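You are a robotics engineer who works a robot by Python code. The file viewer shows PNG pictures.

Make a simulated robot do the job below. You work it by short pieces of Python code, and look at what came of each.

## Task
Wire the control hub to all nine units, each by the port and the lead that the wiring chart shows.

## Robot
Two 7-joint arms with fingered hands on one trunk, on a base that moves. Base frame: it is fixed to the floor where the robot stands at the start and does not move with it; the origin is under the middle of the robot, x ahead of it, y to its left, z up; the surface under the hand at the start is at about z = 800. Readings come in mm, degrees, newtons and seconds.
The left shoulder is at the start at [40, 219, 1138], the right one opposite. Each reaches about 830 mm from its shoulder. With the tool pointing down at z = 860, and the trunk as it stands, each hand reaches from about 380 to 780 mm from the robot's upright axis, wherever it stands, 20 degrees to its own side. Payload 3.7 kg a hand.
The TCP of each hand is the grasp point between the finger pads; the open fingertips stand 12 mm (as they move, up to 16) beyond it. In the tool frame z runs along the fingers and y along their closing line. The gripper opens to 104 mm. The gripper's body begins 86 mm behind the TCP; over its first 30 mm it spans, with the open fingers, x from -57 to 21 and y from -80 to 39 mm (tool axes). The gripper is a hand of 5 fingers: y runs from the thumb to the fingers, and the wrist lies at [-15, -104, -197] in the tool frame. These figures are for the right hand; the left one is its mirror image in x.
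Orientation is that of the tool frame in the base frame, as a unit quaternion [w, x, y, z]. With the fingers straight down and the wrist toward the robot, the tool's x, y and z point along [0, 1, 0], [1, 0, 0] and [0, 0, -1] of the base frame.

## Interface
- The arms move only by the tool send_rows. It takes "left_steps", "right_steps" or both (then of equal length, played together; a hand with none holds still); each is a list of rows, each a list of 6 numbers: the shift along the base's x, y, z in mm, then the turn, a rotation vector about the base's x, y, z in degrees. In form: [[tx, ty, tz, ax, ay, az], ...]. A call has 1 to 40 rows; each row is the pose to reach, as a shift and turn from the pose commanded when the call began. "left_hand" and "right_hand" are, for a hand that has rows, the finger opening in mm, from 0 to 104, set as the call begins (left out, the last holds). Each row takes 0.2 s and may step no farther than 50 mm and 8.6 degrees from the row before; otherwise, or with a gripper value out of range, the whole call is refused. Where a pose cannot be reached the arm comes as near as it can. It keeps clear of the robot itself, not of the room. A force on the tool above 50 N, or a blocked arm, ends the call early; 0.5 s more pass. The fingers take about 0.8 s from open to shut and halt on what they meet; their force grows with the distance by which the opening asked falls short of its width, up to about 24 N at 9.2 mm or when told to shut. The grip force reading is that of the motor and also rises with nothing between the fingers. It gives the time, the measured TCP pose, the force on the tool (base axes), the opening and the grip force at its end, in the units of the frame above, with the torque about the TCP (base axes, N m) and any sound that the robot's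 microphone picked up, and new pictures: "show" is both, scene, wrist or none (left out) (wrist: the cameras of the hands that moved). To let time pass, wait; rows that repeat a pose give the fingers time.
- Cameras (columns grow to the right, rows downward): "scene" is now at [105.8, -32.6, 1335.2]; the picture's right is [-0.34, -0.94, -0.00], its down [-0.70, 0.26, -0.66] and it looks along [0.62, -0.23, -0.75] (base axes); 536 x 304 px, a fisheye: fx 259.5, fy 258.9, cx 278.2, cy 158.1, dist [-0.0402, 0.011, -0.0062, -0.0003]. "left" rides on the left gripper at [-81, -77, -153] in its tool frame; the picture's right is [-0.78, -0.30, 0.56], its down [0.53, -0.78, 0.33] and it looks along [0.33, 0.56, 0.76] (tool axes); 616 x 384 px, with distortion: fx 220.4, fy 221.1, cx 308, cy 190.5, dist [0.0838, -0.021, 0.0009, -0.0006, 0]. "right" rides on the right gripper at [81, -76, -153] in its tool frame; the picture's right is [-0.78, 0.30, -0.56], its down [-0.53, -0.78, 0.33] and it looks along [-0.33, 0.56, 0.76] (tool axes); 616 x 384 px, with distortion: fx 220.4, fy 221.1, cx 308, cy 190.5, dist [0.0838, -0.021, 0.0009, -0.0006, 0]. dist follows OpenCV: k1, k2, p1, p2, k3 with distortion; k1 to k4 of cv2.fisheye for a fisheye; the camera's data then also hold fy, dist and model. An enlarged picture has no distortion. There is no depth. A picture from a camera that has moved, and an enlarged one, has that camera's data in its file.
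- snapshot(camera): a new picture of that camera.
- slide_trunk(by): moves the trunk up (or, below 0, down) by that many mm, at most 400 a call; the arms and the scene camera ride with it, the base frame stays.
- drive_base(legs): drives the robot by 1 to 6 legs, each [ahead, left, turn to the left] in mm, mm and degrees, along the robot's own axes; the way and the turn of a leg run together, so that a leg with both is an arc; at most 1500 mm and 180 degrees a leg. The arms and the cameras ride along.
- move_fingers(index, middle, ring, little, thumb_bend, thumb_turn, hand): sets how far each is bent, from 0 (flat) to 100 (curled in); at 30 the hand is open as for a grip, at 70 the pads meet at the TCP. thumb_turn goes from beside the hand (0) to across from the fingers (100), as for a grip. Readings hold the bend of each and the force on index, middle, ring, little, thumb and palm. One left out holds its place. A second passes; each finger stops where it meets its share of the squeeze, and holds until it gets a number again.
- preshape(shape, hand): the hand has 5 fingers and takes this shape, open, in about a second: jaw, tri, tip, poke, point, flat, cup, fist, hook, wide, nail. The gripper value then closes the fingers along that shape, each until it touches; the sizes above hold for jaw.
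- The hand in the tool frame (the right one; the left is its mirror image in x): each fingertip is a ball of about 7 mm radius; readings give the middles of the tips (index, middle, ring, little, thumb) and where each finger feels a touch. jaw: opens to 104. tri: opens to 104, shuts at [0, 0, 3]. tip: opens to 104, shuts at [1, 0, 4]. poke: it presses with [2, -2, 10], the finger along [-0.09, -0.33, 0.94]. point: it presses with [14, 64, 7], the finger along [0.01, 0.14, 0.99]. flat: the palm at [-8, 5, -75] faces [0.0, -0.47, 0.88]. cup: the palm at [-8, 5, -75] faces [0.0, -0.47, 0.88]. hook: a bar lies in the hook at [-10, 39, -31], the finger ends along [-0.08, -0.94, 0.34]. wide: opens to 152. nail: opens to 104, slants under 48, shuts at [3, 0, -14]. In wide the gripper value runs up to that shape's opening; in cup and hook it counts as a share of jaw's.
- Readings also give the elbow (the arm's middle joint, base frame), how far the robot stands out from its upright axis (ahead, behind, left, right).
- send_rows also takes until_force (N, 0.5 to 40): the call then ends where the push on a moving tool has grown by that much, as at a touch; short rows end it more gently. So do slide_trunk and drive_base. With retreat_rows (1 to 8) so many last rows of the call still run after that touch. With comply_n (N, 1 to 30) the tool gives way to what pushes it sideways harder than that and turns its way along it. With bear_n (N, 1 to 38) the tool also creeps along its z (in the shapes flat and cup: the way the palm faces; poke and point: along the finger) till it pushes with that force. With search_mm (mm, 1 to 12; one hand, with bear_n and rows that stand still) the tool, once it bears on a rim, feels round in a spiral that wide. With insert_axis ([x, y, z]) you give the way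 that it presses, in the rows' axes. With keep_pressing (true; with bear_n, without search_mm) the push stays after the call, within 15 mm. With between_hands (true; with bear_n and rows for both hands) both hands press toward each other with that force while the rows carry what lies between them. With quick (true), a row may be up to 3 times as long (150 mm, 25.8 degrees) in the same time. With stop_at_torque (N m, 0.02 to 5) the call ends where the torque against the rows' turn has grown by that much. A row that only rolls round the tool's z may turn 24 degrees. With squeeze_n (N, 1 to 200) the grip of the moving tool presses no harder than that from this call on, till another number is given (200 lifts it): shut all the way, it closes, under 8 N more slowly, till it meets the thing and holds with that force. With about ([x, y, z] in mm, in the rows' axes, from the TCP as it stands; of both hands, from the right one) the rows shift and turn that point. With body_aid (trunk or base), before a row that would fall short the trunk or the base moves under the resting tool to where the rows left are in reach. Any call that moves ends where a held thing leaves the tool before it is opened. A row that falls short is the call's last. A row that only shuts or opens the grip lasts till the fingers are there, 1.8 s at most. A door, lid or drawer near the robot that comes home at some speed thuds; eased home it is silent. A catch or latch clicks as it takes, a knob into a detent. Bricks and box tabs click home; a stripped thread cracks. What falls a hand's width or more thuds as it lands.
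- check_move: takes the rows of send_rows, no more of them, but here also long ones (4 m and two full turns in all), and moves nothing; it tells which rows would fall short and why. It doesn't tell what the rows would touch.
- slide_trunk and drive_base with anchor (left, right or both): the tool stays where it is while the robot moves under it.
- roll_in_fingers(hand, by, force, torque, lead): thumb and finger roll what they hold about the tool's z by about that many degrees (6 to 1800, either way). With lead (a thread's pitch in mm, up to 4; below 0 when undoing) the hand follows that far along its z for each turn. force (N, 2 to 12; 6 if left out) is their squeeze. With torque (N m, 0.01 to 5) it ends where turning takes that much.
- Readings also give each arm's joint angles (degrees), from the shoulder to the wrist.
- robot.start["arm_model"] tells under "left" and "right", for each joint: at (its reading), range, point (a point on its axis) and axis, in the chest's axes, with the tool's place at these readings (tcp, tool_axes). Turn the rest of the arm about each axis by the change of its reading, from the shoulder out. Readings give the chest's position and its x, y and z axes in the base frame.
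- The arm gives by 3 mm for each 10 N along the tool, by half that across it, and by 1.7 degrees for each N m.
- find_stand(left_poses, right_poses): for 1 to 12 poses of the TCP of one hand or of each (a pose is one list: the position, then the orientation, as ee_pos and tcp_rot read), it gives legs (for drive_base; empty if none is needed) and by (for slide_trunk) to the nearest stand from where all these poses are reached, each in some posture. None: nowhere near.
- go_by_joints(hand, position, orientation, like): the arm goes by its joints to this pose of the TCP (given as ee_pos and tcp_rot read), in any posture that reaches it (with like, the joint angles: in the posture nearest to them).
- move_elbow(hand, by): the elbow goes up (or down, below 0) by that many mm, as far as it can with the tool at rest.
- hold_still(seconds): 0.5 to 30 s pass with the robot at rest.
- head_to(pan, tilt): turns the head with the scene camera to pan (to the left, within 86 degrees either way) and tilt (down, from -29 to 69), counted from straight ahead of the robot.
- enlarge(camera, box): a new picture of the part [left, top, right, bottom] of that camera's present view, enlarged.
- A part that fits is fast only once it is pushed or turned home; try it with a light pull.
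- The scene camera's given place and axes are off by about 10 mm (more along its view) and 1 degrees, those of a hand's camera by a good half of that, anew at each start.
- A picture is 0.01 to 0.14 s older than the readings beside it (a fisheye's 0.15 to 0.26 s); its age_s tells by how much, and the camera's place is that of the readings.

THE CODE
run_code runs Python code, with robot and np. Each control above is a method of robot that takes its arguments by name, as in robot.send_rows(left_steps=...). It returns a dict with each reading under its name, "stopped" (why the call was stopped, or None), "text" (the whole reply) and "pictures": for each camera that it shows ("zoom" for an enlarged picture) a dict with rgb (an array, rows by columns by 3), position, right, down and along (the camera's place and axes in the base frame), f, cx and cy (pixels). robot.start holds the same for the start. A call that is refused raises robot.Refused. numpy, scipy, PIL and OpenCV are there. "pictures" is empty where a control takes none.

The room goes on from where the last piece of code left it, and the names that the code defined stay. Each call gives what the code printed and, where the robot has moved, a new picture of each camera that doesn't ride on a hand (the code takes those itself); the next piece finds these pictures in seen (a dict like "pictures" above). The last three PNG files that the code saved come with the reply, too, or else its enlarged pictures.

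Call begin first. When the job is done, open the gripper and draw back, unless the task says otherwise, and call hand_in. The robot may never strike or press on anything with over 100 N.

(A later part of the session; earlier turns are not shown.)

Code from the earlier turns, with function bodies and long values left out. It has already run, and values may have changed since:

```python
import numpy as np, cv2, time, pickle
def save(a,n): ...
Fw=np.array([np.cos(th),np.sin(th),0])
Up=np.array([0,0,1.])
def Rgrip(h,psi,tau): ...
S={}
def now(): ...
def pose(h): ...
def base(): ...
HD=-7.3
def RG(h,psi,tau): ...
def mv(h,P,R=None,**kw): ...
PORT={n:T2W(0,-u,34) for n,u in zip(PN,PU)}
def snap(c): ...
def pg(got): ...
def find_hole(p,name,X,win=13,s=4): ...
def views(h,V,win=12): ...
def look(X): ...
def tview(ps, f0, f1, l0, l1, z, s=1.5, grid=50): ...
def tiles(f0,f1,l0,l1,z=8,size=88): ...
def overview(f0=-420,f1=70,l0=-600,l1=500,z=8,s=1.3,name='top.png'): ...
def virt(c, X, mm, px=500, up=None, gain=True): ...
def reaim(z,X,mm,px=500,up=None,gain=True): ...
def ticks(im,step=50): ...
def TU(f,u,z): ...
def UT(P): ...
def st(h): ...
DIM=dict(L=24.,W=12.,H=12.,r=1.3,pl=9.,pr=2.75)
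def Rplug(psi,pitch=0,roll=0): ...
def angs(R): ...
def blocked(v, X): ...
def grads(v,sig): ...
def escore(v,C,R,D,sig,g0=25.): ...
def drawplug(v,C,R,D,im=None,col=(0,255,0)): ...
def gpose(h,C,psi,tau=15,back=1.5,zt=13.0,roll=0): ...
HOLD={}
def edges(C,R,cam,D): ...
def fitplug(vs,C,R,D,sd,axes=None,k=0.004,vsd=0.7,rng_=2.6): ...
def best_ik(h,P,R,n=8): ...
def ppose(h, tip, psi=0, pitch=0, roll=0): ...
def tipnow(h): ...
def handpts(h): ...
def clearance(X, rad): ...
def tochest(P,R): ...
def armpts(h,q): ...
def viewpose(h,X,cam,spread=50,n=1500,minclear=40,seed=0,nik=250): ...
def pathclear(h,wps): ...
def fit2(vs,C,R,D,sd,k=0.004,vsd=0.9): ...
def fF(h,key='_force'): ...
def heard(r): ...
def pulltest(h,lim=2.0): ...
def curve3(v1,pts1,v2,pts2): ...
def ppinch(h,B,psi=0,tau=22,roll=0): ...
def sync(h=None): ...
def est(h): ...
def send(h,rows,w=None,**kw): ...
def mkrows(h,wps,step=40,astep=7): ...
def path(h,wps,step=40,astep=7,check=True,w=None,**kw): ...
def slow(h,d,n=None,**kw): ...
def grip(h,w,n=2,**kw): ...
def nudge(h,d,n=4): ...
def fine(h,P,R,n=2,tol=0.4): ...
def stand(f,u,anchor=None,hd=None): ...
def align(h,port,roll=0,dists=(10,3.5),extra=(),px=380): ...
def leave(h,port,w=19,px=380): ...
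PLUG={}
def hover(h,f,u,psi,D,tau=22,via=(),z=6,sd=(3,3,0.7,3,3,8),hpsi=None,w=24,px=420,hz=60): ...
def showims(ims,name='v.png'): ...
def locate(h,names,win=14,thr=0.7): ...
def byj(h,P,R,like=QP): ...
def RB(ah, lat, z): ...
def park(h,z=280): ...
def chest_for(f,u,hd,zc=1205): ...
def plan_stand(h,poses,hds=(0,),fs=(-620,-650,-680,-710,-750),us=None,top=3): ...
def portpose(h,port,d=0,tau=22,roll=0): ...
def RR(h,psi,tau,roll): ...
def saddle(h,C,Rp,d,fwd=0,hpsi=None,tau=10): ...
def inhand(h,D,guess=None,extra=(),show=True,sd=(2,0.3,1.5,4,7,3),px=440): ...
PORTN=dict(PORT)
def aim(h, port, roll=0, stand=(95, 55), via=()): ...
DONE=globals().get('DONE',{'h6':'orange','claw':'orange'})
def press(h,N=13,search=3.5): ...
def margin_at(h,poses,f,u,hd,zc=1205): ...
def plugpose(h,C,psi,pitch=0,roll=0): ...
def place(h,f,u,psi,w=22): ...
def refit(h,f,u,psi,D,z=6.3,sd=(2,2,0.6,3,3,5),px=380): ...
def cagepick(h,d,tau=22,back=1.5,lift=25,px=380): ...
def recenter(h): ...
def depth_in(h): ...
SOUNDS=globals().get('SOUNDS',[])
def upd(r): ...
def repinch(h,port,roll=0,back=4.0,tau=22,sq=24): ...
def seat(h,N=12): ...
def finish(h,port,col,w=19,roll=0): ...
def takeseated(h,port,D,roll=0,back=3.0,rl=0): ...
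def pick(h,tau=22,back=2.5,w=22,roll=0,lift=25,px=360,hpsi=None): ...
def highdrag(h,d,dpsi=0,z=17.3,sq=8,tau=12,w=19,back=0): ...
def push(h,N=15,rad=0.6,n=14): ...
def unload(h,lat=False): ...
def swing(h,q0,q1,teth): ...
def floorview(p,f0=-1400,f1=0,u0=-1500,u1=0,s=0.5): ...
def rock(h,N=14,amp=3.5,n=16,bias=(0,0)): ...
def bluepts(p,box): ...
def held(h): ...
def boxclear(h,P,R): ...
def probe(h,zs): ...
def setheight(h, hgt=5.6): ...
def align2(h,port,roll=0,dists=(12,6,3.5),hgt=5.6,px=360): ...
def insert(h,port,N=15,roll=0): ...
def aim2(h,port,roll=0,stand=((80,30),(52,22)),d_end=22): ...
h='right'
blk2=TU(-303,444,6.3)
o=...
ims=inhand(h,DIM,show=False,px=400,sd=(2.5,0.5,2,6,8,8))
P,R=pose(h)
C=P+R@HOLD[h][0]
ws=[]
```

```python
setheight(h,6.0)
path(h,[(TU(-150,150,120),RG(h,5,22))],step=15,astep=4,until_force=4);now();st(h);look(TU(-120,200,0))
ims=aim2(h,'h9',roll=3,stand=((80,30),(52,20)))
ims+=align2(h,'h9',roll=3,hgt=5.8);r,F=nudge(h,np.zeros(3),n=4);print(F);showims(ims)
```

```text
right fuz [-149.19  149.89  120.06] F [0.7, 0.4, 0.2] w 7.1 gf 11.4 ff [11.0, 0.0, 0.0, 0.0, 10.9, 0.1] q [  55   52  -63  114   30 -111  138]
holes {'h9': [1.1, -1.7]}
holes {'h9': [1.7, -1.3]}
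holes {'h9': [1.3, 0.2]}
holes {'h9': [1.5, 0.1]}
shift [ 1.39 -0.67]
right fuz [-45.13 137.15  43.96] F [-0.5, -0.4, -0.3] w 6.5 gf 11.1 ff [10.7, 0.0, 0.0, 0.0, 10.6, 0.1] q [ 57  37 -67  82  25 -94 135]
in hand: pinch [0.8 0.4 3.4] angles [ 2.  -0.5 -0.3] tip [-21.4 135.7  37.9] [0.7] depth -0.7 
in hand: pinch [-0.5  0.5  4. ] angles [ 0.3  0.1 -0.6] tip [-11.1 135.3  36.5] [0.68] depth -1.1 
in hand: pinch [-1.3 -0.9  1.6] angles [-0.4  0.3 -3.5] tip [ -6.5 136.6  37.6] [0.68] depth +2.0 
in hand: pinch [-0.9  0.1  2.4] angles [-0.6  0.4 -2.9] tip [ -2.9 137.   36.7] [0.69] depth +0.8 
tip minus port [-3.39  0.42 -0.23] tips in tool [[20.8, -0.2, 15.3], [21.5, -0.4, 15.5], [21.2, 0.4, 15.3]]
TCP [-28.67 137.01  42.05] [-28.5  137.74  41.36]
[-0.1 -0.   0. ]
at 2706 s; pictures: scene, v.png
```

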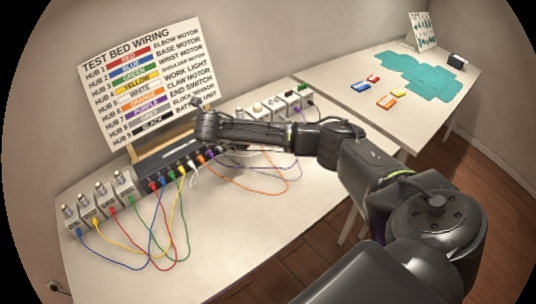

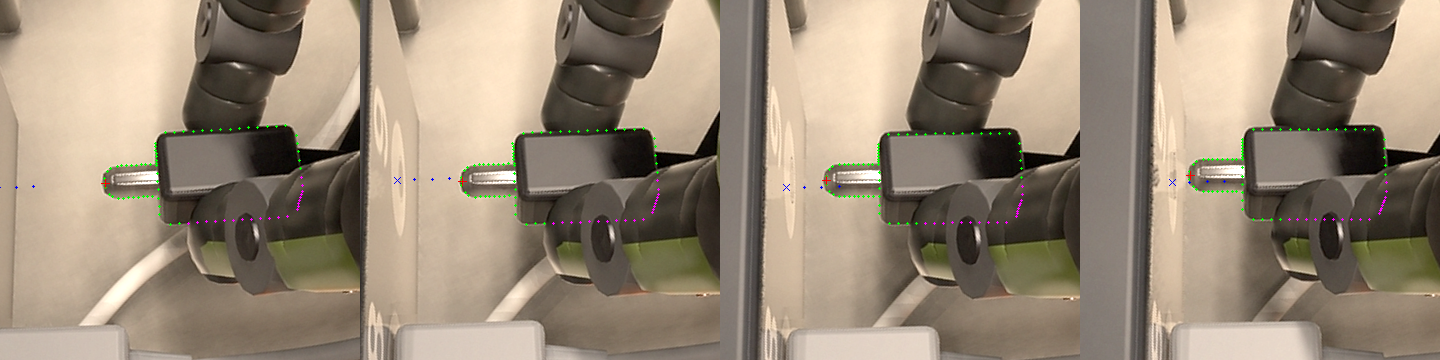

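```python
ims=finish(h,'h9','black',w=17,roll=3);showims(ims)
```

```text
first touch, depth 3.3 [-2.5  0.1 -0.2]
   >> 2712.3 heard: snap
rock None went [ 7.86  1.24 -0.1 ] F [-9.7  1.2  1.5]
home: [-12.53 137.7   41.66] [-12.4  -0.6   0.3]
pull [ 4.9  1.1 -2.8] at [-16.59 137.29  42.76]
rest [-0.7  0.   0. ]
seated? [-1.9  -0.41 -0.09] [ 1.18 -1.26  0.73] [0.45] []
DONE 18
at 2730 s; pictures: scene, v.png
```

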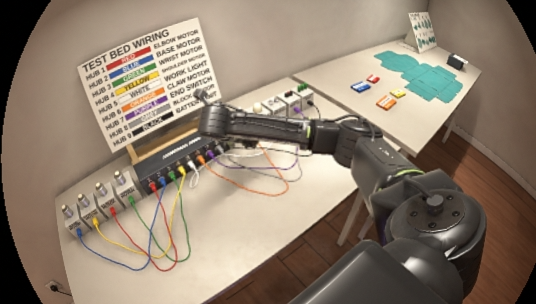

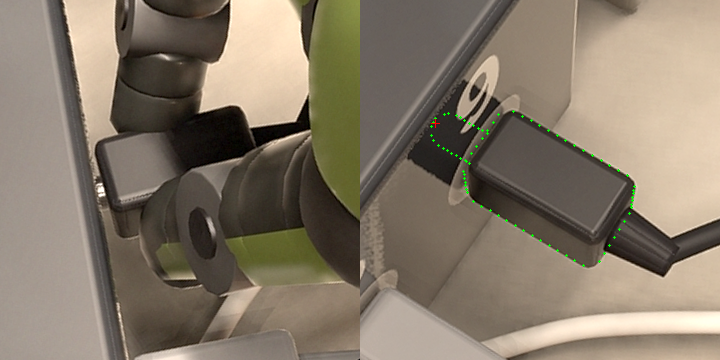

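```python
PORT.update(PORTN)
def scan(h,u,names,f=-45,z=110,psi=0):
    P=TU(f,u,z);R=RG(h,psi,22);cl=pathclear(h,[(P,R)])
    if cl[0]<12: raise RuntimeError(cl)
    mv(h,P,R,step=20,until_force=5) if False else mv(h,P,R,step=20)
    now();print('cam',UT(snap(h)['position']),cl);ims=[]
    for n in names:
        v=virt(h,PORT[n]-Fw*10,22,290);im=v['rgb'].copy();cv2.putText(im,n+' '+DONE[n],(4,16),0,0.55,(0,255,255),2);ims.append(im)
    return ims
mv(h,TU(-80,150,115),RG(h,0,22),step=20)
A=scan(h,190,['h9','h8','h7']);A+=scan(h,95,['h6','h5','h4'])
showims(A)
```

```text
cam [-24.56 112.96 273.61] (31, 458)
Traceback (most recent call last):
  File "code215", line 12, in <module>
    A=scan(h,190,['h9','h8','h7']);A+=scan(h,95,['h6','h5','h4'])
  File "code215", line 9, in scan
    v=virt(h,PORT[n]-Fw*10,22,290);im=v['rgb'].copy();cv2.putText(im,n+' '+DONE[n],(4,16),0,0.55,(0,255,255),2);ims.append(im)
                                      ~^^^^^^^
TypeError: 'NoneType' object is not subscriptable
at 2732 s; pictures: scene, 3870_zoom.png, 3872_zoom.png
```

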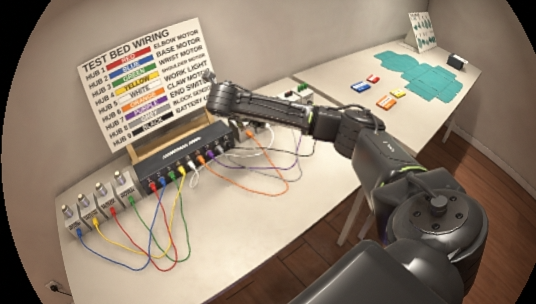

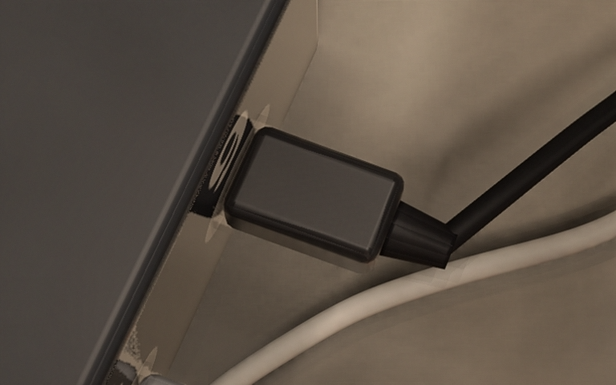

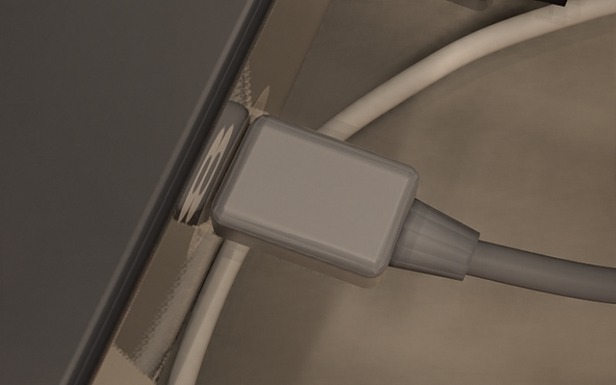

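```python
def scan(h,u,names,f=-38,z=115,psi=0):
    P=TU(f,u,z);R=RG(h,psi,22);cl=pathclear(h,[(P,R)])
    if cl[0]<12: raise RuntimeError(cl)
    mv(h,P,R,step=20)
    now();print('cam',UT(snap(h)['position']),cl);ims=[]
    for n in names:
        v=virt(h,PORT[n]-Fw*10,22,290)
        if v is None: print(n,'not in view');continue
        im=v['rgb'].copy();cv2.putText(im,n+' '+DONE[n],(4,16),0,0.55,(0,255,255),2);ims.append(im)
    return ims
A=scan(h,110,['h6','h7','h8','h9'])
A+=scan(h,280,['claw','light'])
stand(-645,60,hd=HD)
A+=scan(h,425,['block','end','battery'])
save(np.vstack([np.hstack(A[:5]),np.hstack(A[5:]+[np.zeros_like(A[0])]*(10-len(A)))]),'v.png')
```

```text
cam [-18.74  29.43 278.2 ] (24, 424)
cam [-16.84 201.63 279.01] (24, 442)
base [-646.59   56.33] 0.3
cam [-18.71 343.39 279.3 ] (23, 493)
at 2742 s; pictures: scene, v.png
```

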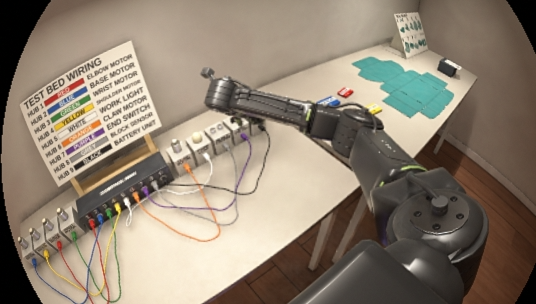

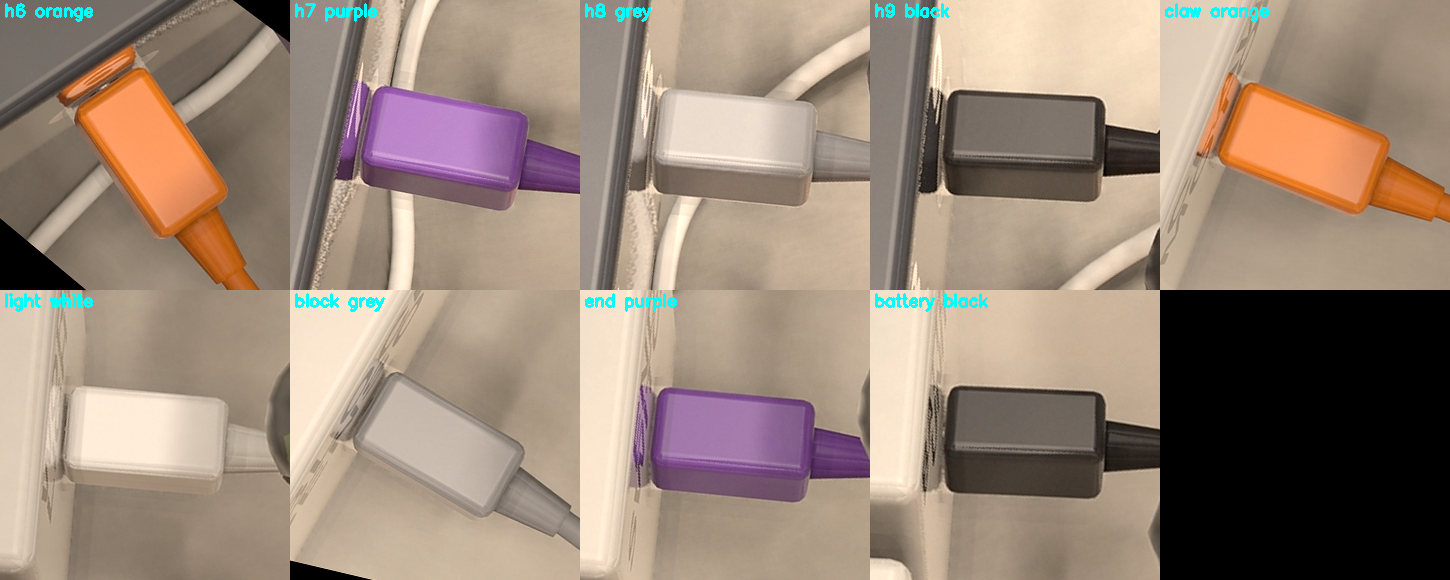

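```python
mv('right',TU(-170,440,220),RG('right',30,22),step=30)
byj('right',RB(370,-330,300),Rgrip('right',base()[2]+85,10),like=[35,73,0,135,79,-96,53]);now()
stand(-645,300,hd=HD)
h='left'
byj(h,TU(-130,-50,190),RG(h,-10,22),like=[45,55,-48,112,28,-105,122]);now();st(h)
B=scan(h,-45,['h6','h5','h4'])
B+=scan(h,-140,['h3','h2','h1'])
stand(-645,130,hd=HD)
B+=scan(h,-285,['wrist','elbow'])
stand(-645,-10,hd=HD)
B+=scan(h,-430,['shoulder','base'])
save(np.vstack([np.hstack(B[:5]),np.hstack(B[5:]+[np.zeros_like(B[0])]*(10-len(B)))]),'v.png')
```

```text
base [-640.11  301.56] -0.2
left fuz [-130.3   -49.38  190.16] F [0.2, -0.8, 0.2] w 15.7 gf 0.0 ff [0.1, 0.0, 0.0, 0.0, 0.1, 0.0] q [  54   53  -47  113   30 -113  120]
cam [-24.07  33.82 283.29] (24, 472)
cam [-23.53 -60.77 283.79] (24, 519)
base [-650.06  129.11] -0.0
cam [ -25.2  -205.99  287.09] (24, 558)
base [-642.25   -7.49] -0.1
cam [ -25.91 -349.42  283.38] (24, 564)
at 2763 s; pictures: scene, v.png
```

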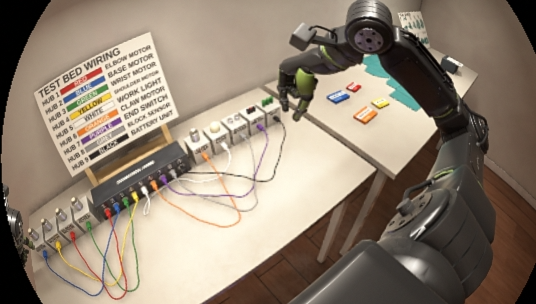

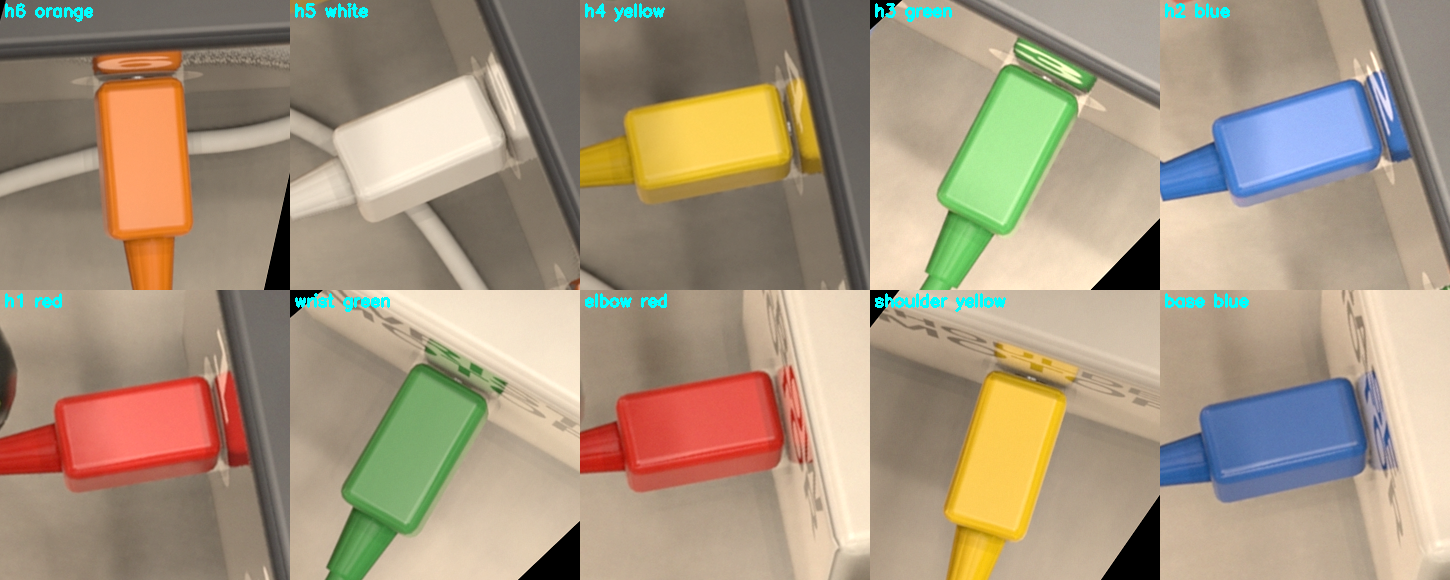

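```python
mv(h,TU(-170,-420,230),RG(h,-25,22),step=30)
byj('left',RB(340,420,320),Rgrip('left',base()[2]-75,10),like=[45,80,-20,130,80,-80,53]);now()
stand(-800,30,hd=HD)
for k in ('left','right'): grip(k,90,n=4,squeeze_n=200)
look(TU(-50,30,100));overview(-400,80,-620,540,5,1.3)
showims([virt('scene',TU(130,0,270),260,640)['rgb']]);now();st('left');st('right');print([s for s in SOUNDS if s[0]>1827])
```

```text
base [-798.93   29.26] 0.3
left fuz [-459.54 -387.87  319.26] F [0.6, 0.5, 0.2] w 92.4 gf 0.1 ff [0.0, 0.0, 0.1, 0.1, 0.1, 0.1] q [ 55 115 -37 125  99 -62  39]
right fuz [-434.5   353.59  300.26] F [0.4, 0.0, -0.2] w 88.0 gf 0.0 ff [0.1, 0.0, 0.0, 0.0, 0.0, 0.0] q [ 21  77  13 132  82 -92  48]
[(1873.4, 'heard: snap'), (1995.5, 'heard: snap'), (2112.4, 'heard: snap'), (2414.6, 'heard: snap'), (2503.1, 'heard: snap'), (2623.5, 'heard: snap'), (2712.3, 'heard: snap')]
at 2775 s; pictures: scene, top.png, v.png
```

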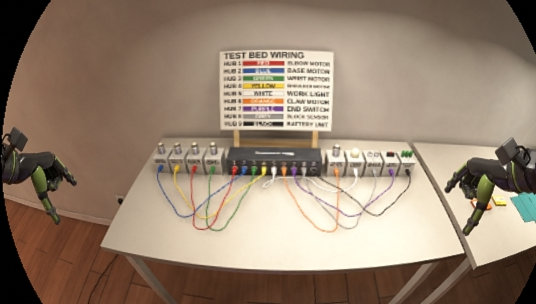

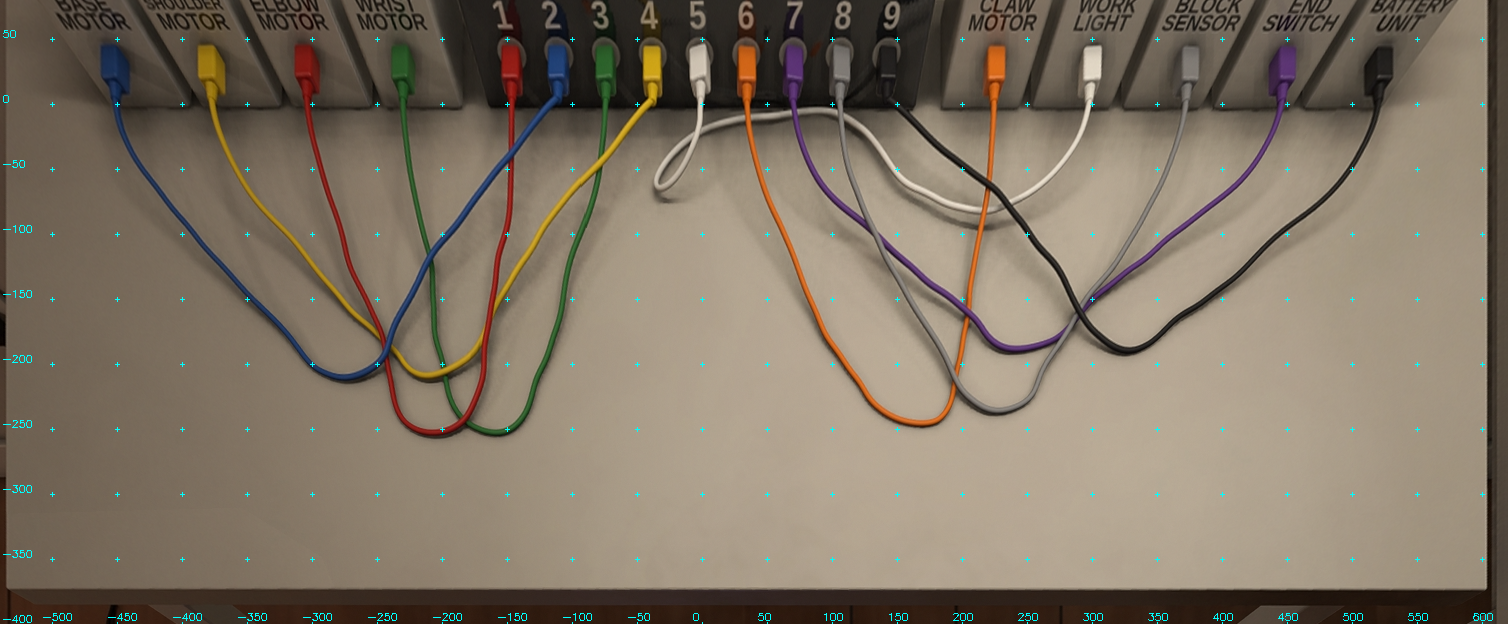

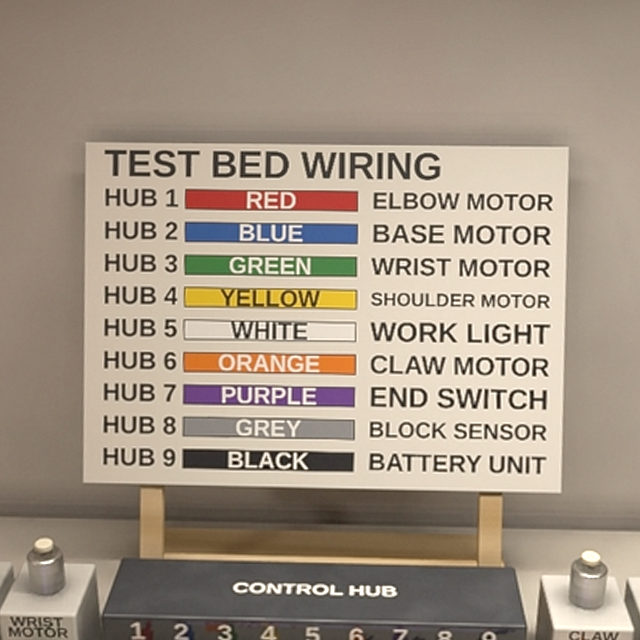

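Request:
hand_in()

```text
Handed in.
```

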